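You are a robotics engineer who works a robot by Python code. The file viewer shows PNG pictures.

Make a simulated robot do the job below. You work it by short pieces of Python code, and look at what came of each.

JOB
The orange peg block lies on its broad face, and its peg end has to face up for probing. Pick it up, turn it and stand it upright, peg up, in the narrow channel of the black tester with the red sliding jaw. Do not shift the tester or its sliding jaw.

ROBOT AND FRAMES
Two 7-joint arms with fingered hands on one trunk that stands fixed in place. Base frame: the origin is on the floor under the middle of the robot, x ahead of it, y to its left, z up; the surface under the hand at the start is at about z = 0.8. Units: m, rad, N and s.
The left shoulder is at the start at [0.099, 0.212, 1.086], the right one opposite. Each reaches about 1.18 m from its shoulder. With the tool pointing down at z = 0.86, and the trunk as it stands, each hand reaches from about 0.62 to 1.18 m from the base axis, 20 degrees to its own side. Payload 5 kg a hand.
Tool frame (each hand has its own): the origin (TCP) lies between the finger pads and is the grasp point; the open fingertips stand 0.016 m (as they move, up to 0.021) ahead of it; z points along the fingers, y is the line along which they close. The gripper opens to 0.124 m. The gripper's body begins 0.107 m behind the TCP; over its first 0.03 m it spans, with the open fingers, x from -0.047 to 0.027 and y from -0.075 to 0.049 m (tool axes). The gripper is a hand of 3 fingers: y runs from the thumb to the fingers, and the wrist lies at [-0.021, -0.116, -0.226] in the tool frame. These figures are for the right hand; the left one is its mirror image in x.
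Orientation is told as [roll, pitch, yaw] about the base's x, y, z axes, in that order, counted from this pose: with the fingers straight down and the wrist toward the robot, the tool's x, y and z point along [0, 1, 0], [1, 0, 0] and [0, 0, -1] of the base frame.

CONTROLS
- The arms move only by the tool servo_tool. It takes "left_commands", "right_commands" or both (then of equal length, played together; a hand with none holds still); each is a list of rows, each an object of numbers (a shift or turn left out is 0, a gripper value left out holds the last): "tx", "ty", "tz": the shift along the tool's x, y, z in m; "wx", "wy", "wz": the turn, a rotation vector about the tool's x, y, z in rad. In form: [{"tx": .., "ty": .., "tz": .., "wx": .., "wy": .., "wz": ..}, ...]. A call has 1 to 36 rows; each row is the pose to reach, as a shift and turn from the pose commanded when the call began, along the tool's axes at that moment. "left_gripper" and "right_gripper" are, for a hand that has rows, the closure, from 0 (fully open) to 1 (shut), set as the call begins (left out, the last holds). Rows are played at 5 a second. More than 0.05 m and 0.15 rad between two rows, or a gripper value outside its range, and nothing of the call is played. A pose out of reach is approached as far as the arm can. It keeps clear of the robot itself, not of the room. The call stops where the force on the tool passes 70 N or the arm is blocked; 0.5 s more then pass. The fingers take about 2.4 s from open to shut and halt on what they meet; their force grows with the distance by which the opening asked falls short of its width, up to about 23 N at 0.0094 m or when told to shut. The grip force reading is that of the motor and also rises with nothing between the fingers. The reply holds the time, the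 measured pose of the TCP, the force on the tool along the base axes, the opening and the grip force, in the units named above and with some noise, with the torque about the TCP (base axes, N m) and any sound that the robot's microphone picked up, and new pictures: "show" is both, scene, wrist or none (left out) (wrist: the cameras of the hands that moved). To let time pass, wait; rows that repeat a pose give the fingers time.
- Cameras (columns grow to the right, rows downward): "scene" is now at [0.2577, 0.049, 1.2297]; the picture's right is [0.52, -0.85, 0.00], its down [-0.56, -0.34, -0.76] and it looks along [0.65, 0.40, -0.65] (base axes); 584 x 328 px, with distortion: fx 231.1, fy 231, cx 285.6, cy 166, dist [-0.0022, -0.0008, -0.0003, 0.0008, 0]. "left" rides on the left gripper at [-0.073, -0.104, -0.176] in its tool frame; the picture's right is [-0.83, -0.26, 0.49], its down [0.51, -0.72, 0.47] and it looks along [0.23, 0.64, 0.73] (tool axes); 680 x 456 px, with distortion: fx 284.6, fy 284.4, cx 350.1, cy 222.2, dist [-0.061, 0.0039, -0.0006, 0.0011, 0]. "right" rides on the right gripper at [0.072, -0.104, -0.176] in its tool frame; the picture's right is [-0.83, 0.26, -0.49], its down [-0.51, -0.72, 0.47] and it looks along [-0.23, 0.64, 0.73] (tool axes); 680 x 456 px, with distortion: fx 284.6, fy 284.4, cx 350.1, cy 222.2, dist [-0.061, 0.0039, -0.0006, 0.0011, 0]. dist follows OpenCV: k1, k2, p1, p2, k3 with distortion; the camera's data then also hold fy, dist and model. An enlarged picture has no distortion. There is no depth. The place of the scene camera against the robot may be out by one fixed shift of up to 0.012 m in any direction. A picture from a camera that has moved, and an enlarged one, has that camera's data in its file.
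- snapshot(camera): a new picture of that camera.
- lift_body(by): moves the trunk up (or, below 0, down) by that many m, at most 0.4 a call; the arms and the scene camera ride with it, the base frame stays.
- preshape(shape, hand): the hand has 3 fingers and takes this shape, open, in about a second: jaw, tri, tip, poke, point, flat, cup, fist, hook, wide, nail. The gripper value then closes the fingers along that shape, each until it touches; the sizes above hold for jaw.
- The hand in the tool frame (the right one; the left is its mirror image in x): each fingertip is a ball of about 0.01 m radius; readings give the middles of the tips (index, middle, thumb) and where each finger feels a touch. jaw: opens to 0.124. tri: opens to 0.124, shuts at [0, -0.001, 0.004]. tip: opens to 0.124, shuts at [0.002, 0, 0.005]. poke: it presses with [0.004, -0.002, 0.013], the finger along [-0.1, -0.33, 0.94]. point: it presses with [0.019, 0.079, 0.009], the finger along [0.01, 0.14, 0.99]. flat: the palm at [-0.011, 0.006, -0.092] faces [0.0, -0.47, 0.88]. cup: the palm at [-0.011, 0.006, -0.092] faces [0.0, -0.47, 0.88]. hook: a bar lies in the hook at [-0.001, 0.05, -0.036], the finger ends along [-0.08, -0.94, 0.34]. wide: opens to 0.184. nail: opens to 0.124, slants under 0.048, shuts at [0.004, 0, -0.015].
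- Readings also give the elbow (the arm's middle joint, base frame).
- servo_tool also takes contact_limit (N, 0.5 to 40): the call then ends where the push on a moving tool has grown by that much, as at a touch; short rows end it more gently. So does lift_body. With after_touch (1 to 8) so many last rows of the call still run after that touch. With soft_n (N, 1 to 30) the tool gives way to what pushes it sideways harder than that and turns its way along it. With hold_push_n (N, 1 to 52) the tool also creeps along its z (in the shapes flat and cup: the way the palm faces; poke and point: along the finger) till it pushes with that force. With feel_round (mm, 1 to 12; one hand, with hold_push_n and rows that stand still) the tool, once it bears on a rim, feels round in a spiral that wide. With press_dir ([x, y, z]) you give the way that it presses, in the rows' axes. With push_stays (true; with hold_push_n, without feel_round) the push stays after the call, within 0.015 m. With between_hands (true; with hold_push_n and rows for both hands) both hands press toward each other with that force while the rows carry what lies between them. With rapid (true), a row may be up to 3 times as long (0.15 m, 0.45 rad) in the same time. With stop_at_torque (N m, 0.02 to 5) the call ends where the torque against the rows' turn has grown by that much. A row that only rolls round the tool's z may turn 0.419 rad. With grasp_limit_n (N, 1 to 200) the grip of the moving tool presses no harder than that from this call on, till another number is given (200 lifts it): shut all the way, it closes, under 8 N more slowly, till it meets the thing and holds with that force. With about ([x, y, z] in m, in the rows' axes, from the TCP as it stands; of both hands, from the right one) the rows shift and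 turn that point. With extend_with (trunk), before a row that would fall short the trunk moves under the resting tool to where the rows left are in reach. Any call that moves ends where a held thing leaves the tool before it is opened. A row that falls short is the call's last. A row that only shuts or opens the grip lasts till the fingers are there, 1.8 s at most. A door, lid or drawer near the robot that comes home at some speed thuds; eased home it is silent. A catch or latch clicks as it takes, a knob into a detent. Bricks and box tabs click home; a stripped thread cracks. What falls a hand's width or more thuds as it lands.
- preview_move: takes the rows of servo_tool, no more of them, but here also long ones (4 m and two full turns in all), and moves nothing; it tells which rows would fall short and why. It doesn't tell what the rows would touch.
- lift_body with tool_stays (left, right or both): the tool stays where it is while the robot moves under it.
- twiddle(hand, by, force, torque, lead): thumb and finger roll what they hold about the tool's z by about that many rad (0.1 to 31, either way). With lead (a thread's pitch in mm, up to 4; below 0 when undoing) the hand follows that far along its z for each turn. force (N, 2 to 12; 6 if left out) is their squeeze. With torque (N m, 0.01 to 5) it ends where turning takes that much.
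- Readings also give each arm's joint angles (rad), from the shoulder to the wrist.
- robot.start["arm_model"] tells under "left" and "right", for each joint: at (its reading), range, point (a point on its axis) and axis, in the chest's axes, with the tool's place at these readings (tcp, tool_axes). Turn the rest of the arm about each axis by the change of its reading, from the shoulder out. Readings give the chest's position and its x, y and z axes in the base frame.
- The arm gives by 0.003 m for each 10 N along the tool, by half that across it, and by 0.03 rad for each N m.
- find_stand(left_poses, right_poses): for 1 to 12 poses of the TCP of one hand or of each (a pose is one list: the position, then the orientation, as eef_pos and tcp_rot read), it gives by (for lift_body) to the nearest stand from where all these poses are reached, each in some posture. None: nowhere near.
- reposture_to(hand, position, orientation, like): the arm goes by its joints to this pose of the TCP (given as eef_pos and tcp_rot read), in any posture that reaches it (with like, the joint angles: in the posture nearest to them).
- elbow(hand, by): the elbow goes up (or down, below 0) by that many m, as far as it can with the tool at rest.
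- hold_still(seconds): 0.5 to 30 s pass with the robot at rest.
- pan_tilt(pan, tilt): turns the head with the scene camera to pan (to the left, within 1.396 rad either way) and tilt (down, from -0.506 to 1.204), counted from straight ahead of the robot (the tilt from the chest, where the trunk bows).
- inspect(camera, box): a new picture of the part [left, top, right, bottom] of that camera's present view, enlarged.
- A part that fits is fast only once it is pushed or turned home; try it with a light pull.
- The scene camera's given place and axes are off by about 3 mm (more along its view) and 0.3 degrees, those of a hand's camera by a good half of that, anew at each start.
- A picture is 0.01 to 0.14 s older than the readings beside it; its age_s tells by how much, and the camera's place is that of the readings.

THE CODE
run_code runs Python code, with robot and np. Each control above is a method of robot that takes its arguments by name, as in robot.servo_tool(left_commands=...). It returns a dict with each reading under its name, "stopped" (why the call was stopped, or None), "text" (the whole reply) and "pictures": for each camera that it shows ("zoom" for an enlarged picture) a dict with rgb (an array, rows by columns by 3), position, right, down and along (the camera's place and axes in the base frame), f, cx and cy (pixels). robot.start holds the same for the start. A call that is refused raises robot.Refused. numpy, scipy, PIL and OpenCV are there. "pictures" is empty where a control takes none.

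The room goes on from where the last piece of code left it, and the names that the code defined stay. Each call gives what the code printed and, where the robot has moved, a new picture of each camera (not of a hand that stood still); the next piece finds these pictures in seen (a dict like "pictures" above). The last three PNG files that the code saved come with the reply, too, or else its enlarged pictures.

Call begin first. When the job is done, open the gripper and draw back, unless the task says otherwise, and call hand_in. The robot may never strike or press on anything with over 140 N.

Request:
begin()

```text
The code runs in /workdir/runs/start0.
time_s: 0.0
left_eef_pos: [0.5321, 0.6398, 1.0479]
left_tcp_rot: [0.001, 0.001, 0.001]
left_ft_force: [-0.2, 0.4, -0.5]
left_ft_torque: [0.03, 0.01, 0.0]
left_width: 0.1239
left_grasp_force: 0.0
left_shape: jaw
left_fingertips: [[-0.0089, 0.0707, 0.0043], [0.016, 0.0717, 0.005], [0.0002, -0.0724, 0.0022]]
left_joint angles: [0.632, 1.21, 0.812, 1.936, 1.346, -1.792, 0.098]
left_elbow: [0.1232, 0.6707, 0.9403]
right_eef_pos: [0.6906, 0.062, 1.0385]
right_tcp_rot: [-0.002, -0.001, -0.001]
right_ft_force: [-0.3, -0.3, -0.4]
right_ft_torque: [0.03, -0.04, -0.03]
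right_width: 0.1236
right_grasp_force: 0.1
right_shape: jaw
right_fingertips: [[0.0093, 0.0714, 0.0043], [-0.0154, 0.0715, 0.0054], [0.0002, -0.0723, 0.0026]]
right_joint angles: [2.321, 0.443, -1.304, 1.974, -2.004, 1.77, -1.719]
right_elbow: [0.5441, -0.3878, 1.1516]
trunk travel left (down, up): [-0.275, 0.288]
chest position: [0.0827, -0.0001, 1.0975]
chest axes: [[0.8074, 0.0002, -0.59], [-0.0002, 1.0, 0.0], [0.59, 0.0001, 0.8074]]
head pan, tilt: [0.55, 0.71]
at 0 s; pictures: scene, right, left
```

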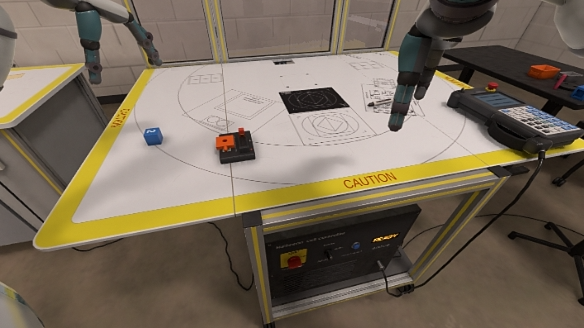

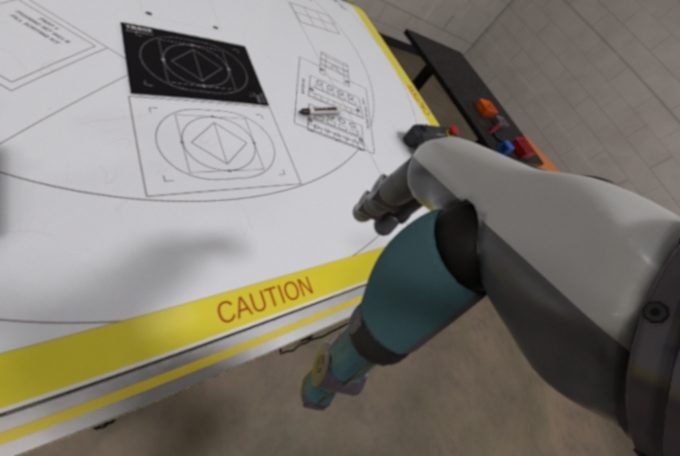

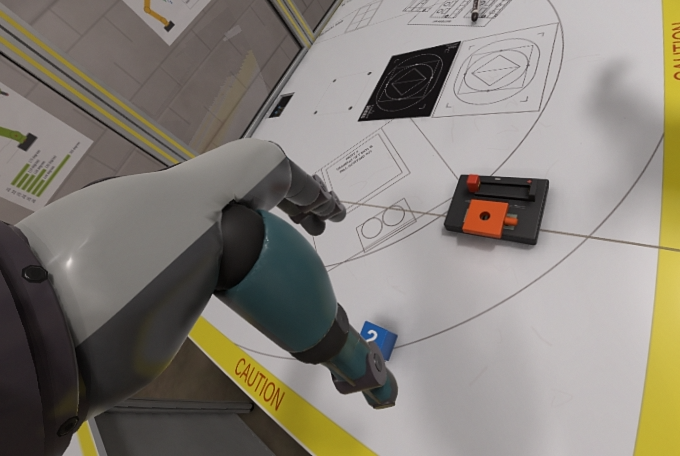

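```python
r=robot.inspect(camera='left', box=[430,155,560,265])
print(r['text'])
z1=r['pictures']['zoom']
r=robot.inspect(camera='scene', box=[200,115,272,175])
z2=r['pictures']['zoom']
for z in (z1,z2): print({k:(v if k!='rgb' else v.shape) for k,v in z.items()})
print(robot.start.keys())
for c,p in robot.start['pictures'].items(): print(c,{k:(v if k!='rgb' else v.shape) for k,v in p.items()})
print(robot.start['arm_model'])
```

```text
3.99 times; it has an f, cx and cy of its own
{'position': array([0.4278, 0.567 , 1.2238]), 'right': array([-0.2619, -0.8303, -0.4918]), 'down': array([-0.7214,  0.5069, -0.4718]), 'along': array([ 0.6411,  0.2312, -0.7317]), 'f': 1136.4, 'cx': -254.5, 'cy': 277.8, 'age_s': 0.1, 'rgb': (455, 680, 3)}
{'position': array([0.2577, 0.049 , 1.2297]), 'right': array([ 0.5223, -0.8528,  0.    ]), 'down': array([-0.5558, -0.3404, -0.7584]), 'along': array([ 0.6467,  0.3961, -0.6518]), 'f': 1258.6, 'cx': 562.4, 'cy': 278.0, 'age_s': 0.089, 'rgb': (327, 584, 3)}
dict_keys(['stopped', 'text', 'time_s', 'left_eef_pos', 'left_tcp_rot', 'left_ft_force', 'left_ft_torque', 'left_width', 'left_grasp_force', 'left_shape', 'left_fingertips', 'left_joint angles', 'left_elbow', 'right_eef_pos', 'right_tcp_rot', 'right_ft_force', 'right_ft_torque', 'right_width', 'right_grasp_force', 'right_shape', 'right_fingertips', 'right_joint angles', 'right_elbow', 'trunk travel left (down, up)', 'chest position', 'chest axes', 'head pan, tilt', 'pictures', 'arm_model'])
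scene {'position': array([0.2577, 0.049 , 1.2297]), 'right': array([ 0.5223, -0.8528,  0.    ]), 'down': array([-0.5558, -0.3404, -0.7584]), 'along': array([ 0.6467,  0.3961, -0.6518]), 'f': 231.1, 'cx': 285.6, 'cy': 166.0, 'fy': 231.0, 'dist': array([-0.0022, -0.0008, -0.0003,  0.0008,  0.    ]), 'model': 'radial', 'age_s': 0.089, 'rgb': (328, 584, 3)}
right {'position': array([0.5858, 0.1345, 1.2143]), 'right': array([ 0.2637, -0.8298,  0.4917]), 'down': array([-0.7209, -0.5083, -0.4712]), 'along': array([ 0.6409, -0.2302, -0.7323]), 'f': 284.6, 'cx': 350.1, 'cy': 222.2, 'fy': 284.4, 'dist': array([-0.061 ,  0.0039, -0.0006,  0.0011,  0.    ]), 'model': 'radial', 'age_s': 0.112, 'rgb': (456, 680, 3)}
left {'position': array([0.4278, 0.567 , 1.2238]), 'right': array([-0.2619, -0.8303, -0.4918]), 'down': array([-0.7214,  0.5069, -0.4718]), 'along': array([ 0.6411,  0.2312, -0.7317]), 'f': 284.6, 'cx': 350.1, 'cy': 222.2, 'fy': 284.4, 'dist': array([-0.061 ,  0.0039, -0.0006,  0.0011,  0.    ]), 'model': 'radial', 'age_s': 0.1, 'rgb': (456, 680, 3)}
{'left': {'at': [0.63146, 1.20916, 0.81123, 1.93644, 1.34495, -1.7928, 0.09756], 'range': [[-1.15192, 2.96706], [-0.40143, 2.56563], [-2.56563, 2.56563], [0.03491, 2.51327], [-2.86234, 2.86234], [-2.00713, 2.00713], [-3.00197, 3.00197]], 'point': [[0.02, 0.1279, 0.0], [0.02, 0.2117, 0.0], [0.05, 0.346, -0.041], [0.1255, 0.6684, -0.1024], [0.1445, 0.6897, 0.0406], [0.1657, 0.6612, 0.3388], [0.2183, 0.6612, 0.3229]], 'axis': [[0.0, -1.0, 0.0], [0.8072, 0.0, 0.5903], [-0.2088, -0.9353, 0.2856], [0.9655, -0.2436, -0.0919], [-0.0706, 0.0948, -0.993], [-0.0281, -0.9953, -0.093], [-0.9571, -0.0001, 0.2897]], 'slides': [False, False, False, False, False, False, False], 'tcp': [0.3922, 0.6399, 0.225], 'tool_axes': [[-0.0001, 1.0, -0.0001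], [0.8074, 0.0002, 0.59], [0.59, -0.0001, -0.8074]]}, 'right': {'at': [2.32059, 0.44331, -1.30289, 1.97449, -2.00311, 1.76959, -1.71915], 'range': [[-1.15192, 2.96706], [-0.40143, 2.56563], [-2.56563, 2.56563], [0.03491, 2.51327], [-2.86234, 2.86234], [-2.00713, 2.00713], [-3.00197, 3.00197]], 'point': [[0.02, -0.128, 0.0], [0.02, -0.2117, 0.0], [0.1149, -0.2733, 0.0883], [0.3407, -0.3856, 0.3116], [0.3434, -0.2505, 0.3662], [0.2992, 0.0406, 0.425], [0.3519, 0.0406, 0.4091]], 'axis': [[0.0, -1.0, 0.0], [0.6815, 0.0, -0.7319], [0.6611, -0.4289, 0.6156], [-0.7402, -0.2391, 0.6284], [-0.1472, 0.9696, 0.1956], [-0.2855, 0.1477, -0.9469], [0.9574, 0.0, -0.2887]], 'slides': [False, False, False, False, False, False, False], 'tcp': [0.5259, 0.062, 0.3115], 'tool_axes': [[0.0, 1.0, -0.0002], [0.8068, 0.0002, 0.5909], [0.5909, -0.0002, -0.8068]]}}
at 0 s; pictures: 002_zoom.png, 003_zoom.png
```

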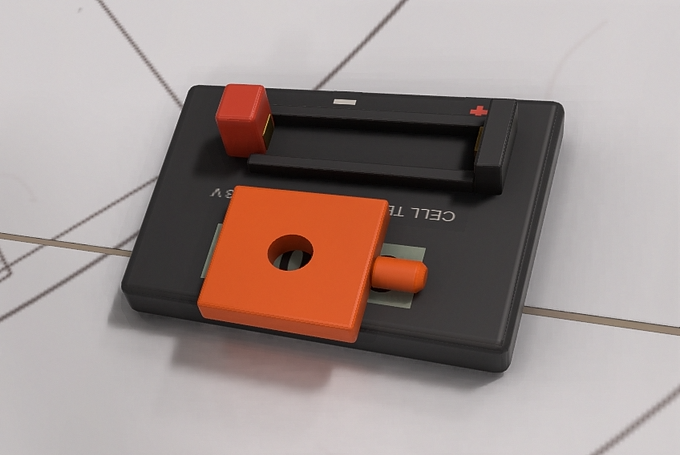

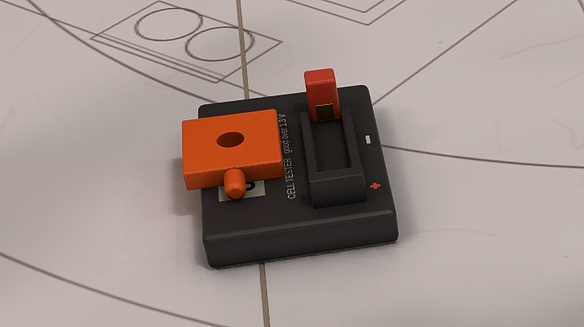

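```python
import cv2
from PIL import Image, ImageDraw
from scipy.spatial.transform import Rotation as Rot
np.set_printoptions(precision=4,suppress=True,linewidth=150)
def ray(p,u,v):
    if 'dist' in p:
        K=np.array([[p['f'],0,p['cx']],[0,p.get('fy',p['f']),p['cy']],[0,0,1]])
        x,y=cv2.undistortPoints(np.array([[[u,v]]],float),K,np.array(p['dist']))[0,0]
    else:
        x,y=(u-p['cx'])/p['f'],(v-p['cy'])/p['f']
    d=np.array(p['along'])+x*np.array(p['right'])+y*np.array(p['down'])
    return np.array(p['position']),d/np.linalg.norm(d)
def tri(*obs):
    A=np.zeros((3,3));b=np.zeros(3);rs=[]
    for p,u,v in obs:
        o,d=ray(p,u,v);M=np.eye(3)-np.outer(d,d);A+=M;b+=M@o;rs.append((o,M))
    X=np.linalg.solve(A,b)
    return X,[round(float(np.linalg.norm(M@(X-o))),4) for o,M in rs]
def onz(p,u,v,z):
    o,d=ray(p,u,v);return o+d*(z-o[2])/d[2]
def proj(p,X):
    X=np.atleast_2d(X)-np.array(p['position'])
    c=np.stack([X@p['right'],X@p['down'],X@p['along']],1)
    K=np.array([[p['f'],0,p['cx']],[0,p.get('fy',p['f']),p['cy']],[0,0,1]])
    return cv2.projectPoints(c.reshape(-1,1,3),np.zeros(3),np.zeros(3),K,np.array(p.get('dist',np.zeros(5))))[0].reshape(-1,2)
P={'A':((234,186),(277,109)),'B':((388,200),(283,163)),'C':((358,330),(183,175)),'D':((198,304),(182,120)),
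'Cb':((356,342),(186,190)),'pegtip':((428,277),(235,189)),'hole':((291,252),(230,139)),
'baseNL':((511,352),(204,238)),'baseNR':((563,103),(396,210)),'baseFL':((123,290),(198,104)),'baseFR':((190,86),(366,85)),
'redtop':((240,101),(319,76)),'plus':((479,111),(375,186)),'minus':((344,102),(367,139))}
for k,(a,b) in P.items(): print(k,*tri((z1,*a),(z2,*b)))
```

```text
A [0.6786 0.4956 0.842 ] [0.0029, 0.0029]
B [0.6424 0.4593 0.8414] [0.0022, 0.0022]
C [0.6045 0.4941 0.8438] [0.0024, 0.0024]
D [0.6412 0.5307 0.8441] [0.0027, 0.0027]
Cb [0.6054 0.4952 0.8335] [0.0021, 0.0021]
pegtip [0.6117 0.4659 0.8407] [0.003, 0.003]
hole [0.6413 0.4952 0.8444] [0.0024, 0.0024]
baseNL [0.5805 0.4601 0.8322] [0.0031, 0.0031]
baseNR [0.6503 0.3929 0.8305] [0.0034, 0.0034]
baseFL [0.669  0.549  0.8325] [0.0032, 0.0032]
baseFR [0.7396 0.4823 0.8295] [0.0028, 0.0028]
redtop [0.6982 0.4786 0.8588] [0.0025, 0.0025]
plus [0.6616 0.4142 0.8316] [0.0022, 0.0022]
minus [0.6931 0.4445 0.832 ] [0.0025, 0.0025]
at 0 s; pictures: none, as the robot has not moved
```

```python
R0=np.array([[0,1,0],[1,0,0],[0,0,-1]],float).T
def rpy2R(r): return Rot.from_euler('xyz',r).as_matrix()@R0
def R2rpy(R): return Rot.from_matrix(R@R0.T).as_euler('xyz')
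S={'last':robot.start}
def pose(h='left',r=None):
    r=r or S['last']; return np.array(r[h+'_eef_pos']),rpy2R(r[h+'_tcp_rot'])
def rows_to(p0,Rc,p1,R1,step=0.03,astep=0.1,n=None):
    t=Rc.T@(np.array(p1)-p0); w=Rot.from_matrix(Rc.T@R1).as_rotvec()
    if n is None: n=max(1,int(np.ceil(max(np.linalg.norm(t)/step,np.linalg.norm(w)/astep))))
    return [dict(zip(['tx','ty','tz','wx','wy','wz'],map(float,np.r_[t,w]*(i+1)/n))) for i in range(n)]
def brief(r,h='left'):
    print('t',r['time_s'],'stop',r['stopped'],'pos',r[h+'_eef_pos'],'rot',r[h+'_tcp_rot'],'F',r[h+'_ft_force'],'T',r[h+'_ft_torque'],'w',r[h+'_width'],'g',r[h+'_grasp_force'])
def goto(p1,R1,h='left',step=0.03,astep=0.1,hold=1,grip=None,verbose=True,**kw):
    p0,Rc=pose(h)
    rows=rows_to(p0,Rc,p1,R1,step,astep)
    rows+= [rows[-1]]*hold
    assert len(rows)<=36,len(rows)
    a={h+'_commands':rows}; 
    if grip is not None: a[h+'_gripper']=grip
    r=robot.servo_tool(**a,**kw); S['last']=r
    if verbose: brief(r,h)
    return r
def prev(p1,R1,h='left',n=8):
    p0,Rc=pose(h); r=robot.preview_move(**{h+'_commands':rows_to(p0,Rc,p1,R1,n=n)}); print(r['text']); return r
def zoomat(cam,X,half,name=None):
    p=robot.snapshot(camera=cam)['pictures'][cam]
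    c=proj(p,X)[0]; H,W=p['rgb'].shape[:2]
    hw=half*p['f']/np.linalg.norm(np.array(X)-p['position']); hh=hw*H/W
    box=[int(max(0,c[0]-hw)),int(max(0,c[1]-hh)),int(min(W,c[0]+hw)),int(min(H,c[1]+hh))]
    z=robot.inspect(camera=cam,box=box)['pictures']['zoom']
    if name: Image.fromarray(z['rgb']).save(name)
    return z
CAMP=np.array([-0.073,-0.104,-0.176])
Rv=rpy2R([0,0,np.radians(20)])
prev([0.62,0.60,0.95],Rv)
r=goto([0.62,0.60,0.95],Rv)
C0=np.array([0.655,0.475,0.84])
za=zoomat('left',C0,0.10,'za.png')
```

```text
every row is in reach
left fingertips at the last pose, as now bent (base frame): [[0.69, 0.616, 0.947], [0.682, 0.639, 0.946], [0.553, 0.575, 0.949]]
t 1.6 stop None pos [0.6203, 0.5994, 0.9522] rot [-0.002, -0.001, 0.347] F [-0.3, -0.6, -0.2] T [0.02, 0.04, 0.04] w 0.1237 g 0.0
at 2 s; pictures: scene, left, za.png
```

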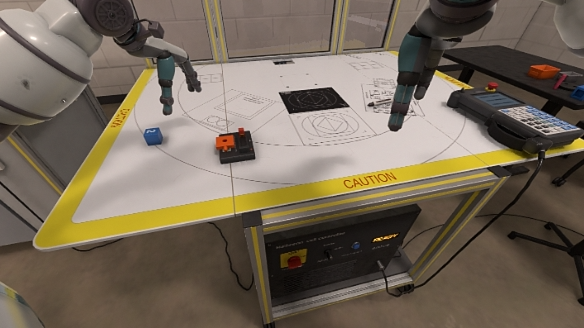

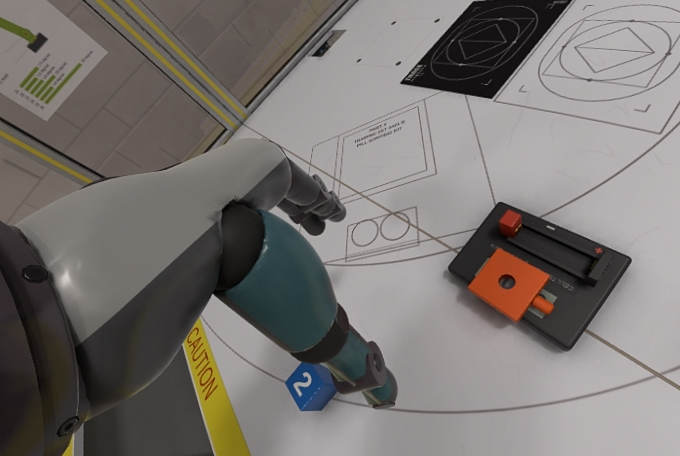

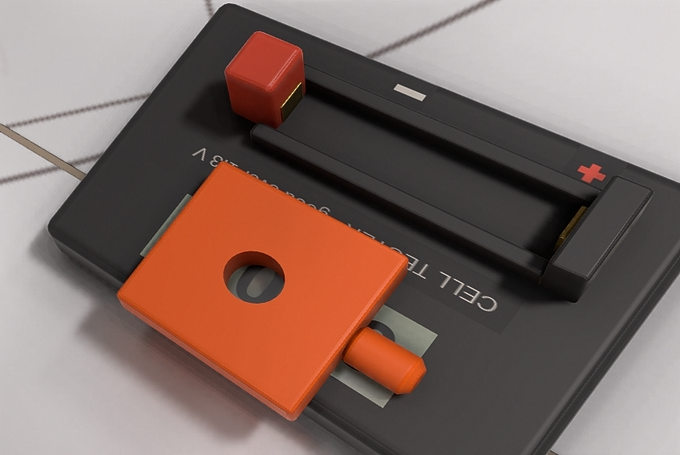

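```python
u=np.array([1,1,0])/2**.5; v=np.array([-1,1,0])/2**.5; ez=np.array([0,0,1.])
Rv=rpy2R([0,0,np.radians(45)])
pt=np.array([0.675,0.455,0])+0.075*u+0.073*v+0.92*ez
prev(pt,Rv)
r=goto(pt,Rv)
robot.hold_still(seconds=0.5)
zb=zoomat('left',C0,0.11,'zb.png')
pt=np.array([0.675,0.455,0])-0.08*u+0.073*v+0.91*ez
prev(pt,Rv)
r=goto(pt,Rv)
robot.hold_still(seconds=0.5)
zc=zoomat('left',C0,0.09,'zc.png')
```

```text
every row is in reach
left fingertips at the last pose, as now bent (base frame): [[0.733, 0.604, 0.914], [0.715, 0.622, 0.913], [0.626, 0.509, 0.916]]
t 4.2 stop None pos [0.6759, 0.5623, 0.9184] rot [-0.001, 0.003, 0.787] F [0.5, 0.2, -1.0] T [0.01, -0.03, -0.02] w 0.1237 g 0.1
every row is in reach
left fingertips at the last pose, as now bent (base frame): [[0.624, 0.492, 0.906], [0.607, 0.51, 0.905], [0.516, 0.397, 0.907]]
t 7.2 stop None pos [0.5676, 0.4479, 0.91] rot [-0.001, -0.001, 0.787] F [0.3, 0.5, -0.4] T [0.01, 0.0, -0.01] w 0.1237 g 0.0
at 8 s; pictures: scene, left, zb.png, zc.png
```

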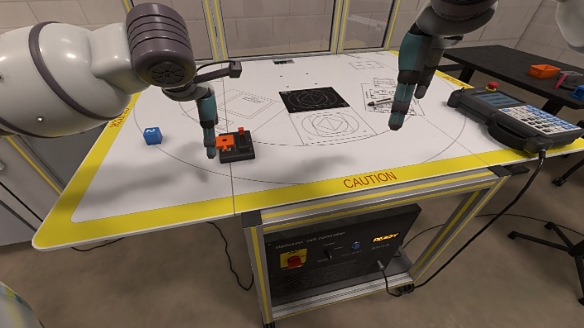

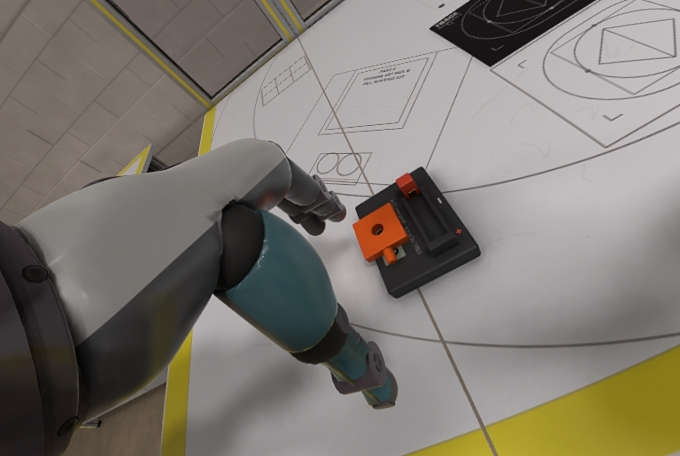

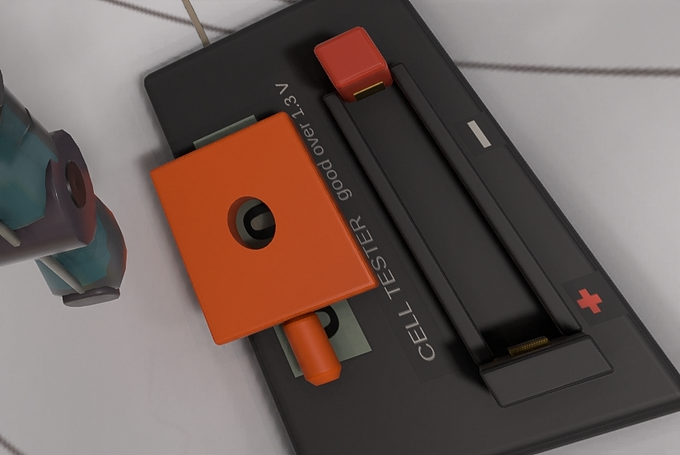

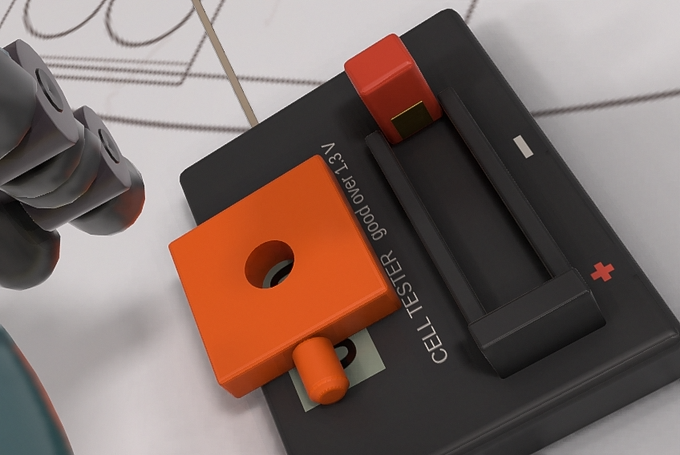

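```python
def big(z,name,box=None,s=2,gam=0.55,grid=50,pts=None,lines=None):
    a=(255*(z['rgb']/255.)**gam).astype(np.uint8); im=Image.fromarray(a)
    H,W=a.shape[:2]; box=box or [0,0,W,H]
    im=im.crop(box).resize(((box[2]-box[0])*s,(box[3]-box[1])*s),Image.BICUBIC)
    d=ImageDraw.Draw(im)
    T=lambda q:((q[0]+0.5-box[0])*s,(q[1]+0.5-box[1])*s)
    if grid:
        for x in range(0,W,grid):
            for y in range(0,H,grid):
                X,Y=T((x,y)); d.line([X-3,Y,X+3,Y],fill=(0,255,255)); d.line([X,Y-3,X,Y+3],fill=(0,255,255))
        for x in range(0,W,grid): d.text((T((x,0))[0]+2,2),str(x),fill=(0,0,255))
        for y in range(0,H,grid): d.text((2,T((0,y))[1]+2),str(y),fill=(0,0,255))
    if lines is not None:
        for a_,b_ in lines:
            q=proj(z,np.array([a_,b_])); d.line([*T(q[0]),*T(q[1])],fill=(0,255,0))
    if pts is not None:
        for q in proj(z,np.array(pts)):
            X,Y=T(q); d.ellipse([X-3,Y-3,X+3,Y+3],outline=(255,255,0))
    im.save(name)
big(za,'a.png');big(zb,'b.png');big(zc,'c.png')
```

```text
at 8 s; pictures: a.png, b.png, c.png
```

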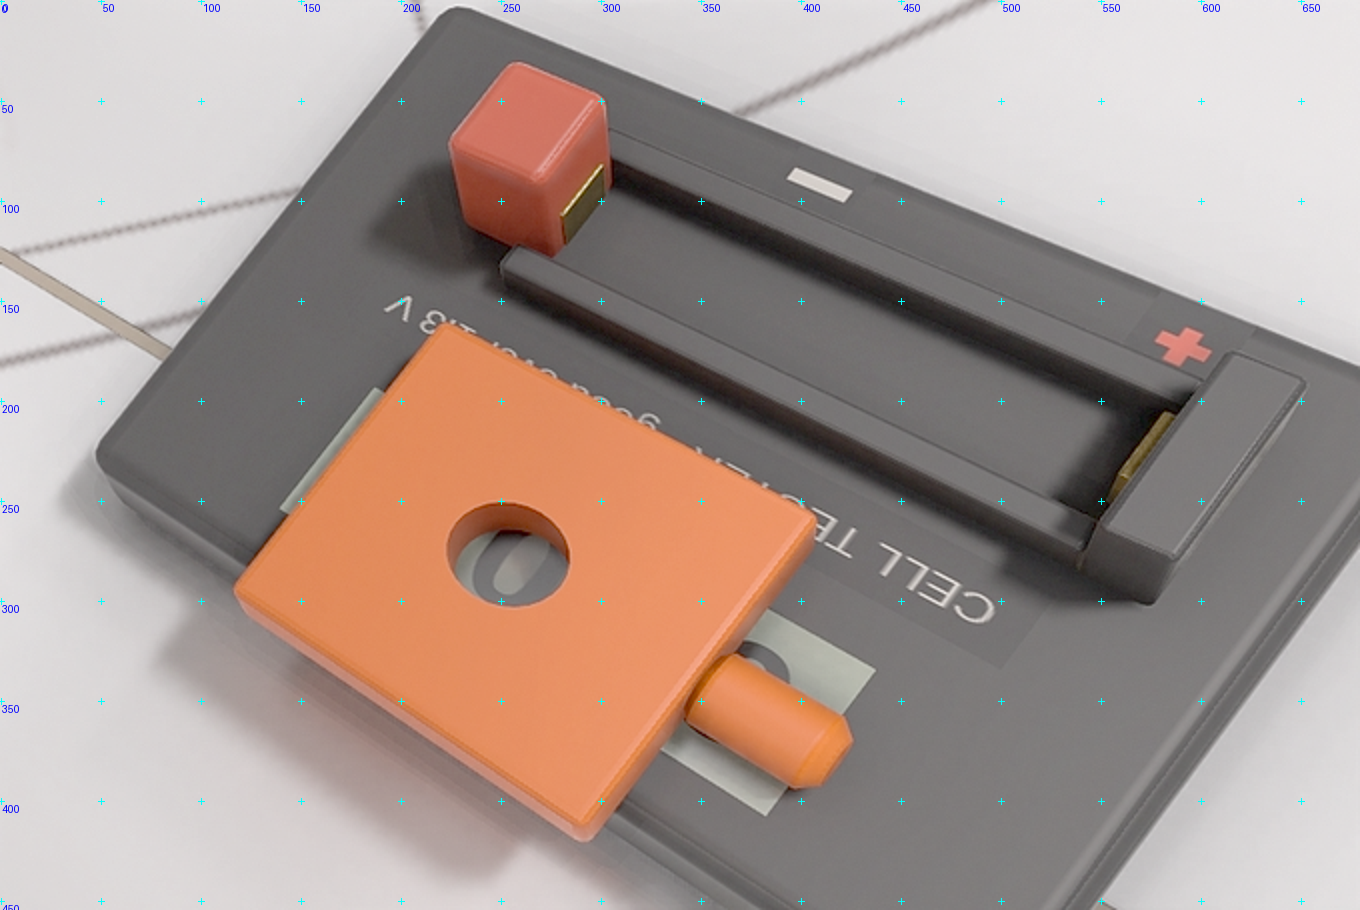

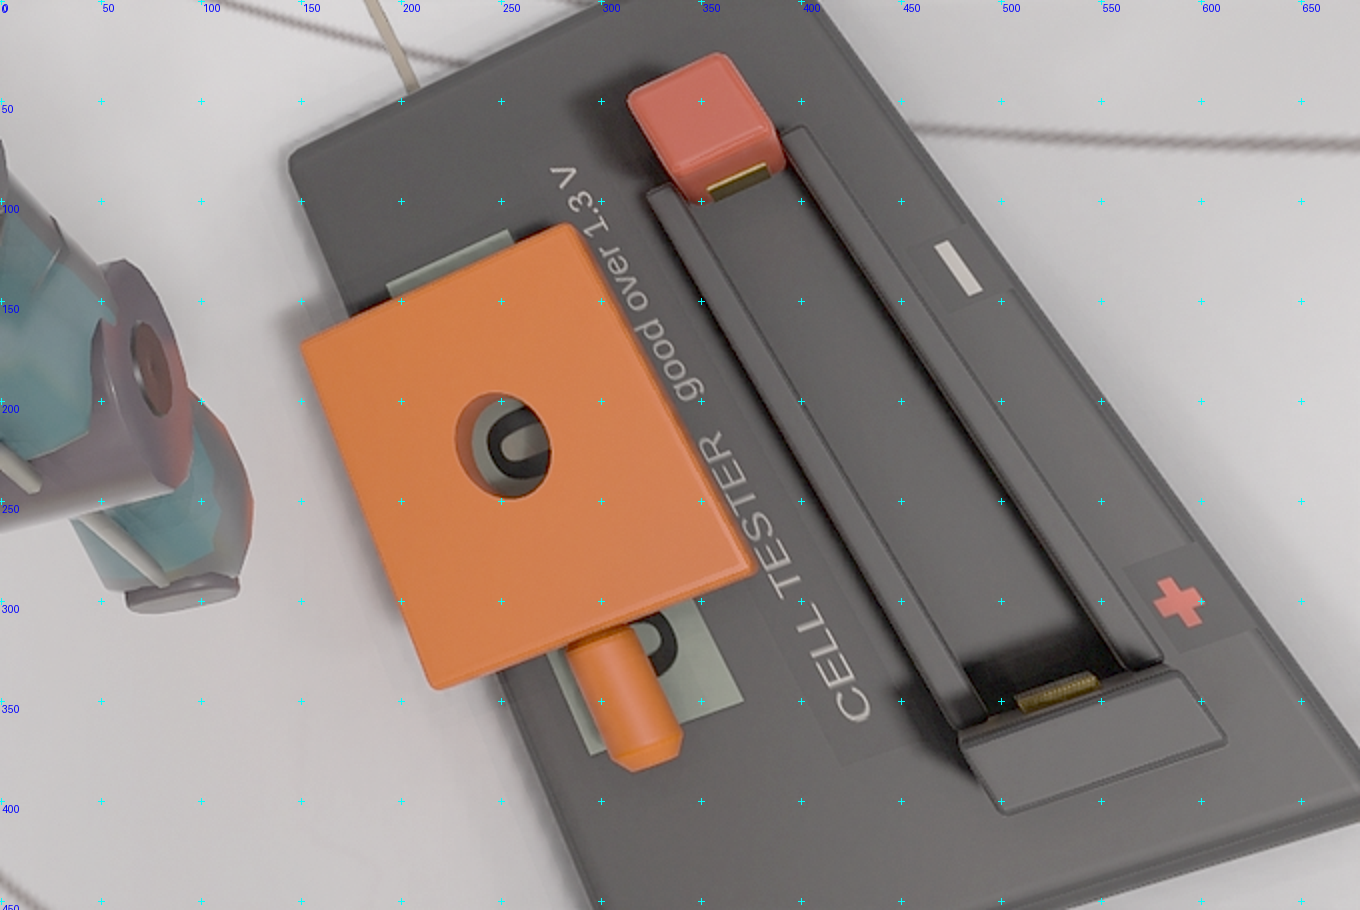

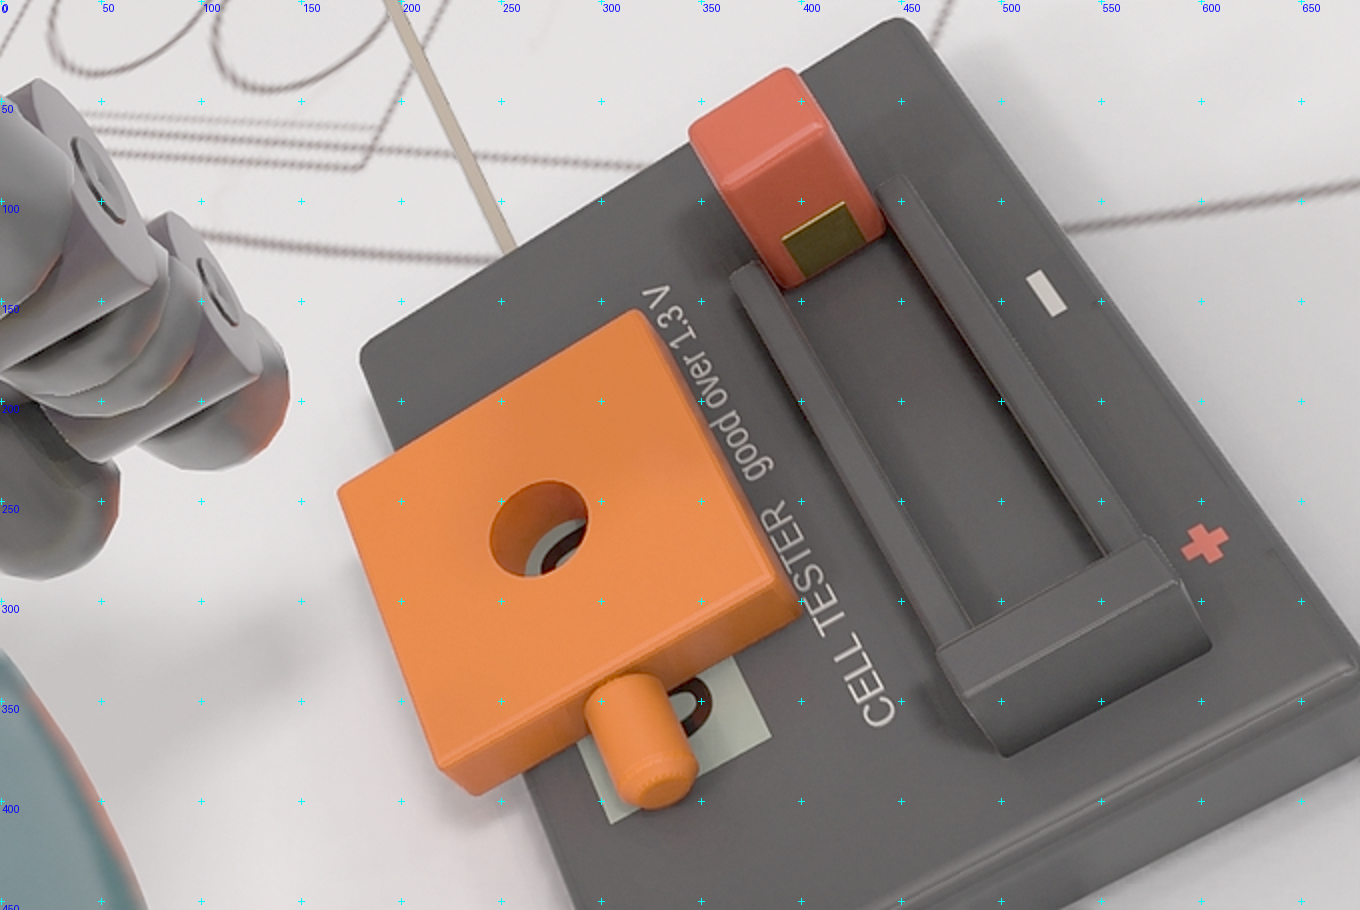

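```python
h2=lambda q:(q[0]/2-0.5,q[1]/2-0.5)
P={'A':((443,321),(570,222),(636,308)),
'B':((817,516),(750,568),(776,574)),
'C':((585,826),(435,692),(440,768)),
'D':((232,592),(299,345),(336,490)),
'hole':((508,554),(503,445),(539,528)),
'plus':((1183,346),(1178,601),(1205,543)),
'minus':((819,185),(959,268),(1046,293)),
'lcd_nr':((875,670),(743,701),(771,737)),
'lcd_nl':((766,815),(591,755),(611,824)),
'Lrail_far_in':((520,244),(671,183),(757,261)),
'Lrail_far_out':((501,265),(647,192),(731,275)),
'Rrail_far_out':(None,(804,125),(902,174)),
'Rrail_far_in':(None,(781,134),(877,187)),
'end_in_L':((1101,521),(960,743),(937,650)),
'end_in_R':((1231,350),(1179,669),(1151,536)),
'end_out_L':((1173,558),(1005,816),(965,697)),
'end_out_R':((1306,380),(1228,740),(1180,581)),
'red_FL':((447,143),(624,96),(686,127)),
'red_FR':((514,60),(722,50),(790,65)),
'red_NL':((538,181),(669,168),(722,188)),
'red_NR':((607,97),(767,121),(827,123)),
'gold_L':((562,213),(708,187),(783,236)),
'gold_R':((601,166),(765,163),(843,202)),
'seam':((166,354),(413,92),(511,249)),
}
Q={}
for k,o in P.items():
    X,e=tri(*[(z,*h2(q)) for z,q in zip((za,zb,zc),o) if q]); Q[k]=X
    print(f'{k:14s}',X,'uv',np.array([X@u,X@v]),e)
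for a,b in ['AB','BC','CD','DA']: 
    d=Q[a]-Q[b]; print(a,b,np.linalg.norm(d),np.degrees(np.arctan2(d[1],d[0])))
```

```text
A              [0.6798 0.4945 0.8344] uv [ 0.8304 -0.131 ] [0.0008, 0.0007, 0.0001]
B              [0.6436 0.4583 0.8352] uv [ 0.7792 -0.131 ] [0.0007, 0.0007, 0.0003]
C              [0.6072 0.4938 0.8356] uv [ 0.7785 -0.0802] [0.0009, 0.0007, 0.0002]
D              [0.6431 0.5306 0.8351] uv [ 0.8299 -0.0796] [0.0008, 0.0007, 0.0002]
hole           [0.6434 0.4943 0.8357] uv [ 0.8045 -0.1054] [0.0008, 0.0007, 0.0002]
plus           [0.6636 0.4121 0.8232] uv [ 0.7606 -0.1778] [0.0009, 0.0007, 0.0002]
minus          [0.6958 0.4425 0.8231] uv [ 0.8048 -0.1791] [0.0009, 0.0008, 0.0001]
lcd_nr         [0.6262 0.4566 0.8238] uv [ 0.7656 -0.12  ] [0.001, 0.0007, 0.0003]
lcd_nl         [0.6093 0.4733 0.8242] uv [ 0.7655 -0.0962] [0.001, 0.0007, 0.0003]
Lrail_far_in   [0.6922 0.482  0.8297] uv [ 0.8303 -0.1486] [0.0006, 0.0005, 0.0001]
Lrail_far_out  [0.6894 0.4852 0.8296] uv [ 0.8306 -0.1444] [0.0006, 0.0005, 0.0001]
Rrail_far_out  [0.7079 0.4652 0.8303] uv [ 0.8295 -0.1716] [0.0001, 0.0001]
Rrail_far_in   [0.7053 0.468  0.8306] uv [ 0.8296 -0.1678] [0.0001, 0.0001]
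end_in_L       [0.6364 0.4318 0.8412] uv [ 0.7553 -0.1446] [0.0011, 0.0008, 0.0004]
end_in_R       [0.6558 0.4125 0.84  ] uv [ 0.7554 -0.172 ] [0.001, 0.0008, 0.0002]
end_out_L      [0.6313 0.4265 0.8411] uv [ 0.748  -0.1448] [0.0012, 0.001, 0.0002]
end_out_R      [0.6507 0.4075 0.8405] uv [ 0.7482 -0.1719] [0.001, 0.0008, 0.0002]
red_FL         [0.7001 0.4882 0.8503] uv [ 0.8403 -0.1499] [0.0007, 0.0007, 0.0003]
red_FR         [0.7119 0.4768 0.8495] uv [ 0.8405 -0.1663] [0.0007, 0.0006, 0.0001]
red_NL         [0.6913 0.4789 0.8502] uv [ 0.8274 -0.1502] [0.0005, 0.0003, 0.0003]
red_NR         [0.7028 0.4677 0.8498] uv [ 0.8277 -0.1663] [0.0002, 0.0002, 0.0002]
gold_L         [0.6928 0.4758 0.836 ] uv [ 0.8263 -0.1535] [0.0007, 0.0006, 0.0001]
gold_R         [0.6994 0.4691 0.8356] uv [ 0.8262 -0.1628] [0.0007, 0.0006, 0.0]
seam           [0.6948 0.535  0.8136] uv [ 0.8696 -0.113 ] [0.0031, 0.0023, 0.0033]
A B 0.051177180394145066 45.05753371844201
B C 0.05079742505775129 -44.253569546809295
C D 0.05138622719675455 -134.2503917405403
D A 0.051418468685988074 135.50578329747793
at 8 s; pictures: none, as the robot has not moved
```

```python
for nm,q in {'FL':(286,155),'edge1':(500,680),'edge2':(592,905)}.items():
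    X=onz(zb,*h2(q),0.8225); print(nm,X,X@u,X@v)
def Rtilt(th,yaw=-45):
    # tilt about tool y; th>0: fingers lean toward +tool-x
    return rpy2R([0,0,np.radians(yaw)])@Rot.from_rotvec([0,np.radians(th),0]).as_matrix()
print(Rtilt(45))
def W(a,b,z): return a*u+b*v+z*ez
r=goto(W(0.74,-0.09,0.97),rpy2R([0,0,np.radians(10)]))
prev(W(0.76,-0.10,0.93),Rtilt(40))
r=robot.preshape(shape='tip',hand='left'); print(r['text']); S['last']=r
for g in (0.3,0.45,0.6):
    r=robot.servo_tool(left_commands=[{}]*3,left_gripper=g); S['last']=r
    print(g,r['left_width'],r['left_fingertips'])
```

```text
FL [0.6726 0.5493 0.8225] 0.8640321400301997 -0.08717012269801308
edge1 [0.6108 0.4876 0.8225] 0.7767244380503651 -0.08708904949669735
edge2 [0.5914 0.4682 0.8225] 0.7492893790488175 -0.08710293295930552
[[ 0.5     0.7071  0.5   ]
 [ 0.5    -0.7071  0.5   ]
 [ 0.7071  0.     -0.7071]]
t 9.6 stop None pos [0.5866, 0.4617, 0.9693] rot [0.006, 0.0, 0.169] F [0.2, 0.1, -0.6] T [-0.01, 0.01, 0.02] w 0.1237 g 0.1
every row is in reach
left fingertips at the last pose, as now bent (base frame): [[0.655, 0.411, 0.921], [0.67, 0.425, 0.937], [0.558, 0.516, 0.928]]
time_s: 10.5
left_eef_pos: [0.5866, 0.4618, 0.9693]
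left_tcp_rot: [0.005, 0.0, 0.172]
left_ft_force: [-0.8, -0.3, 0.9]
left_ft_torque: [0.0, -0.03, 0.03]
left_width: 0.116
left_grasp_force: 0.1
left_shape: tip
left_fingertips: [[-0.0001, 0.0711, 0.0031], [0.0126, -0.0033, -0.0544], [0.0002, -0.0724, 0.0022]]
left_joint angles: [1.098, 1.808, -0.316, 2.258, 1.347, -1.115, 0.883]
left_elbow: [0.0861, 0.6765, 1.1909]
right_eef_pos: [0.6905, 0.0621, 1.0385]
right_tcp_rot: [-0.002, -0.001, -0.001]
right_ft_force: [0.6, -0.3, 0.1]
right_ft_torque: [-0.02, 0.02, 0.02]
right_width: 0.1238
right_grasp_force: 0.1
right_shape: jaw
right_fingertips: [[0.0093, 0.0714, 0.0043], [-0.0154, 0.0715, 0.0054], [0.0002, -0.0723, 0.0026]]
right_joint angles: [2.325, 0.442, -1.3, 1.974, -2.0, 1.772, -1.719]
right_elbow: [0.5434, -0.3855, 1.1481]
trunk travel left (down, up): [-0.275, 0.288]
chest position: [0.0829, -0.0002, 1.096]
chest axes: [[0.8064, 0.0, -0.5914], [0.0, 1.0, 0.0], [0.5914, 0.0, 0.8064]]
head pan, tilt: [0.55, 0.71]
0.3 0.0893 [[0.0005, 0.0518, 0.0049], [0.0129, -0.0039, -0.057], [-0.0001, -0.0542, 0.0043]]
0.45 0.0676 [[0.0002, 0.0439, 0.0049], [0.0129, -0.0039, -0.057], [-0.0008, -0.0453, 0.0035]]
0.6 0.0499 [[0.0004, 0.0354, 0.0054], [0.0136, -0.0043, -0.056], [-0.0005, -0.0351, 0.0035]]
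at 15 s; pictures: scene, left
```

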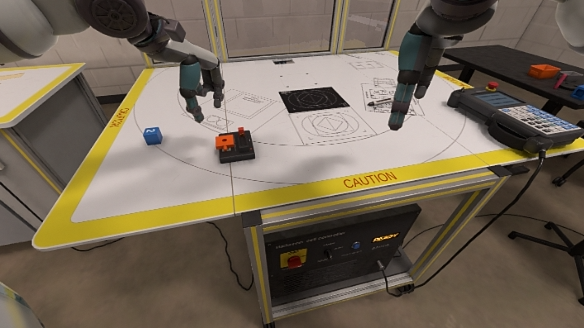

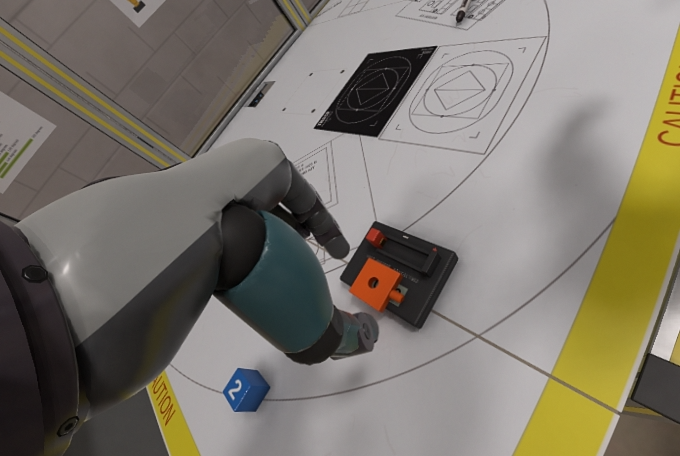

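```python
Rg=Rtilt(45)
r=goto(W(0.78,-0.10,0.90),Rg,step=0.02,astep=0.08)
print(r['left_joint angles'],r['left_elbow'])
Rf=Rtilt(-45,45); print(Rf)
prev(W(0.79,-0.158,0.92),Rf,n=12)
robot.hold_still(seconds=0.5)
zd=zoomat('left',W(0.79,-0.11,0.87),0.09,'zd.png')
zs=zoomat('scene',W(0.79,-0.11,0.87),0.12,'zs.png')
```

```text
t 19.2 stop None pos [0.6218, 0.478, 0.8996] rot [0.784, -0.001, -0.78] F [0.0, -0.5, -0.6] T [-0.04, 0.0, 0.0] w 0.05 g 0.1
[1.025, 1.883, -0.592, 2.358, 0.679, -0.595, 0.225] [0.077, 0.6748, 1.2129]
[[-0.5     0.7071  0.5   ]
 [ 0.5     0.7071 -0.5   ]
 [-0.7071  0.     -0.7071]]
every row is in reach
left fingertips at the last pose, as now bent (base frame): [[0.698, 0.47, 0.917], [0.634, 0.479, 0.951], [0.647, 0.421, 0.918]]
at 20 s; pictures: scene, left, zd.png, zs.png
```

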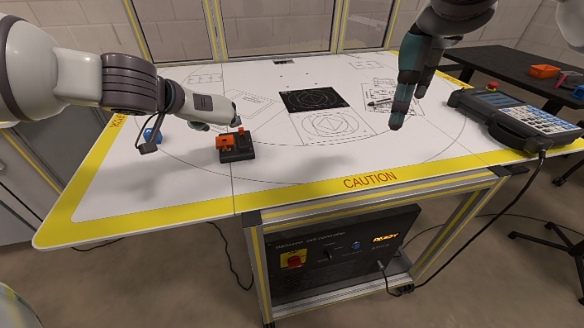

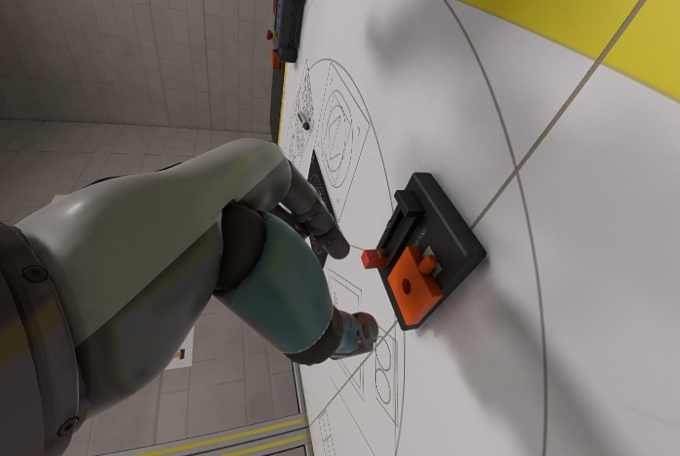

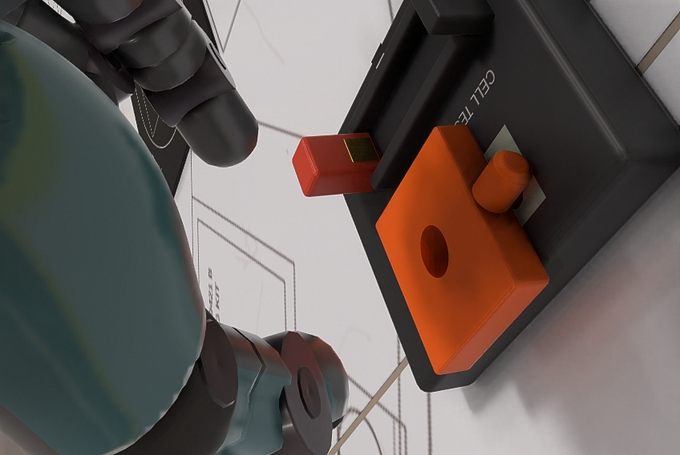

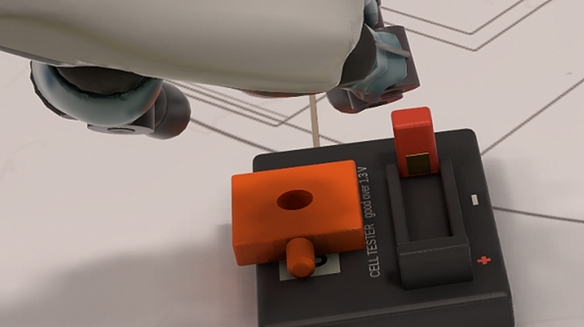

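```python
def tips(r=None,h='left'):
    r=r or S['last']; p,R=pose(h,r); return p+np.array(r[h+'_fingertips'])@R.T
def boxl(u0,u1,v0,v1,z0,z1):
    c=[W(a,b,z) for a in (u0,u1) for b in (v0,v1) for z in (z0,z1)]
    return [(c[i],c[j]) for i in range(8) for j in range(i+1,8) if bin(i^j).count('1')==1]
def balll(z,c,r=0.0103,n=24):
    d=c-z['position']; d/=np.linalg.norm(d); a=np.cross(d,[0,0,1]);a/=np.linalg.norm(a);b=np.cross(d,a)
    P=[c+r*(a*np.cos(t)+b*np.sin(t)) for t in np.linspace(0,2*np.pi,n+1)]
    return list(zip(P[:-1],P[1:]))
tester=boxl(0.7555,0.830,-0.1486,-0.1444,0.8235,0.830)+boxl(0.7555,0.830,-0.172,-0.1678,0.8235,0.830)+boxl(0.748,0.7555,-0.172,-0.1444,0.8235,0.841)+boxl(0.8275,0.8404,-0.1663,-0.150,0.8235,0.850)
blk=boxl(0.779,0.830,-0.131,-0.080,0.8235,0.8355)
T=tips(); print(T@u,T@v,T[:,2])
big(zd,'a.png',lines=tester+blk+balll(zd,T[0])+balll(zd,T[2]))
big(zs,'b.png',lines=tester+blk+balll(zs,T[0])+balll(zs,T[2]))
```

```text
[0.782  0.7477 0.7796] [-0.1371 -0.0975 -0.0666] [0.8961 0.9489 0.8967]
at 20 s; pictures: a.png, b.png
```

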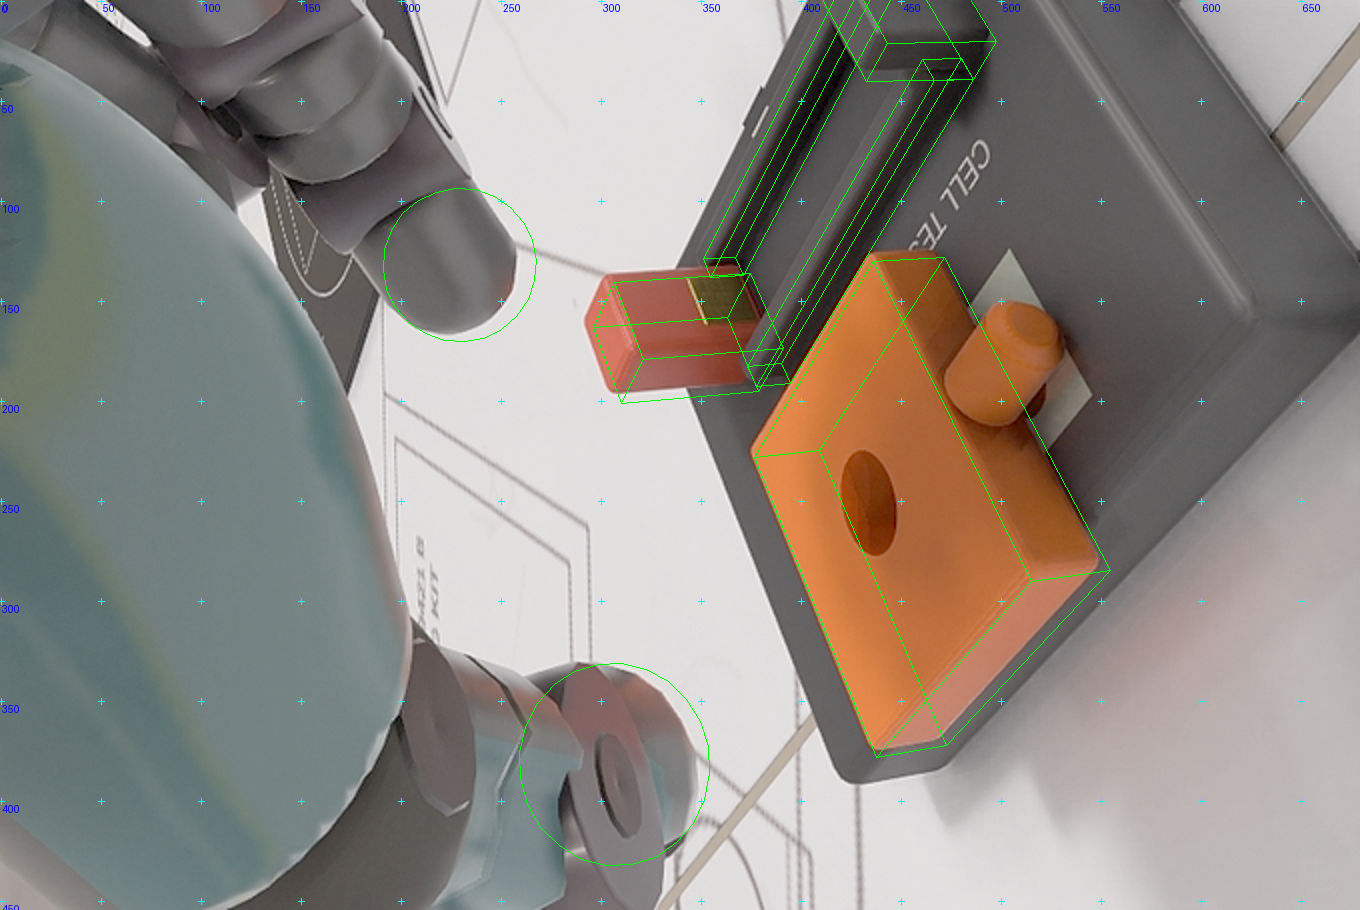

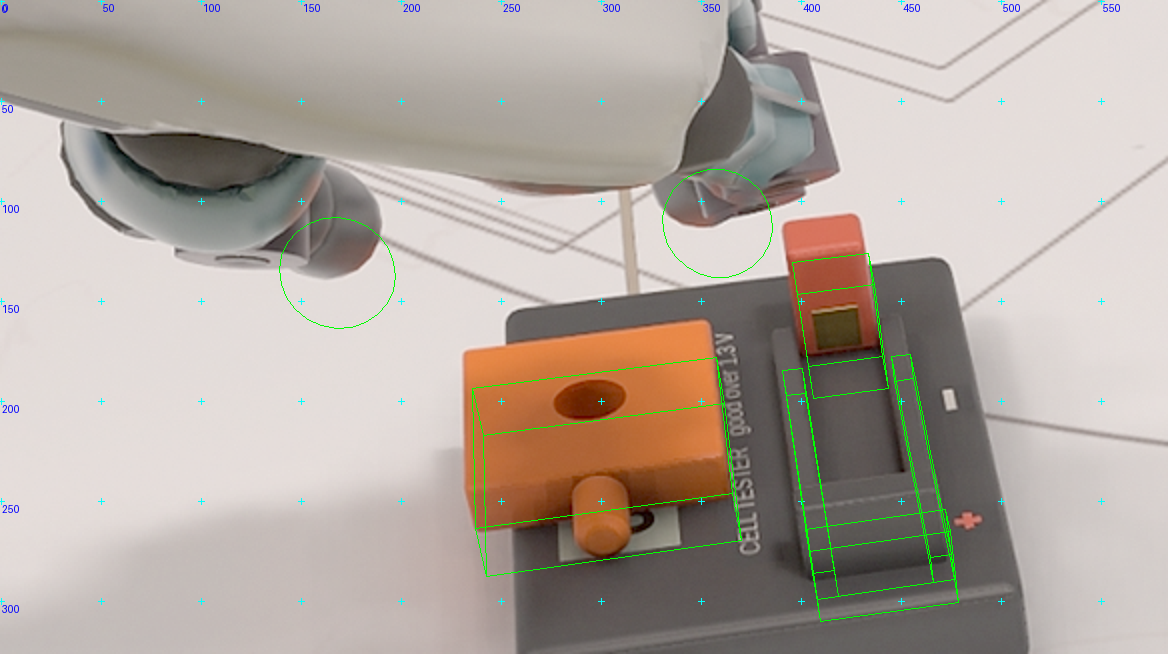

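```python
def fine(p1,R1,h='left',it=2,tol=0.0006,**kw):
    r=goto(p1,R1,h,hold=2,verbose=False,**kw)
    for i in range(it):
        if r['stopped']: break
        p,R=pose(h)
        if np.linalg.norm(p-p1)<tol and np.linalg.norm(Rot.from_matrix(R.T@R1).as_rotvec())<0.006: break
        r=goto(p1,R1,h,hold=2,verbose=False,**{k:x for k,x in kw.items() if k!='grip'})
    brief(r,h); return r
def ptips(r=None):
    T=tips(r); print('index uvz',np.array([T[0]@u,T[0]@v,T[0,2]]),'thumb uvz',np.array([T[2]@u,T[2]@v,T[2,2]]))
def tcp_for(mid,R):
    f=np.array(S['last']['left_fingertips']); return mid-R@((f[0]+f[2])/2)
Rg=Rtilt(28)
r=robot.servo_tool(left_commands=[{}]*3,left_gripper=0.555); S['last']=r; print(r['left_width'],r['left_fingertips'])
r=fine(tcp_for(W(0.8035,-0.1055,0.858),Rg),Rg,step=0.012,astep=0.06); ptips()
zd=zoomat('left',W(0.80,-0.11,0.84),0.08)
zs=zoomat('scene',W(0.80,-0.11,0.85),0.10,'zs.png')
T=tips()
big(zd,'a.png',lines=tester+blk+balll(zd,T[0])+balll(zd,T[2]))
```

```text
0.0536 [[-0.0004, 0.0363, 0.0057], [0.0136, -0.0043, -0.056], [-0.0006, -0.0381, 0.0027]]
t 23.6 stop None pos [0.6413, 0.4933, 0.8615] rot [0.483, -0.004, -0.785] F [-1.2, 0.2, 0.0] T [-0.02, -0.02, 0.03] w 0.0537 g 0.1
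index uvz [ 0.8046 -0.141   0.8564] thumb uvz [ 0.803  -0.0666  0.8587]
at 24 s; pictures: scene, left, zs.png, a.png
```

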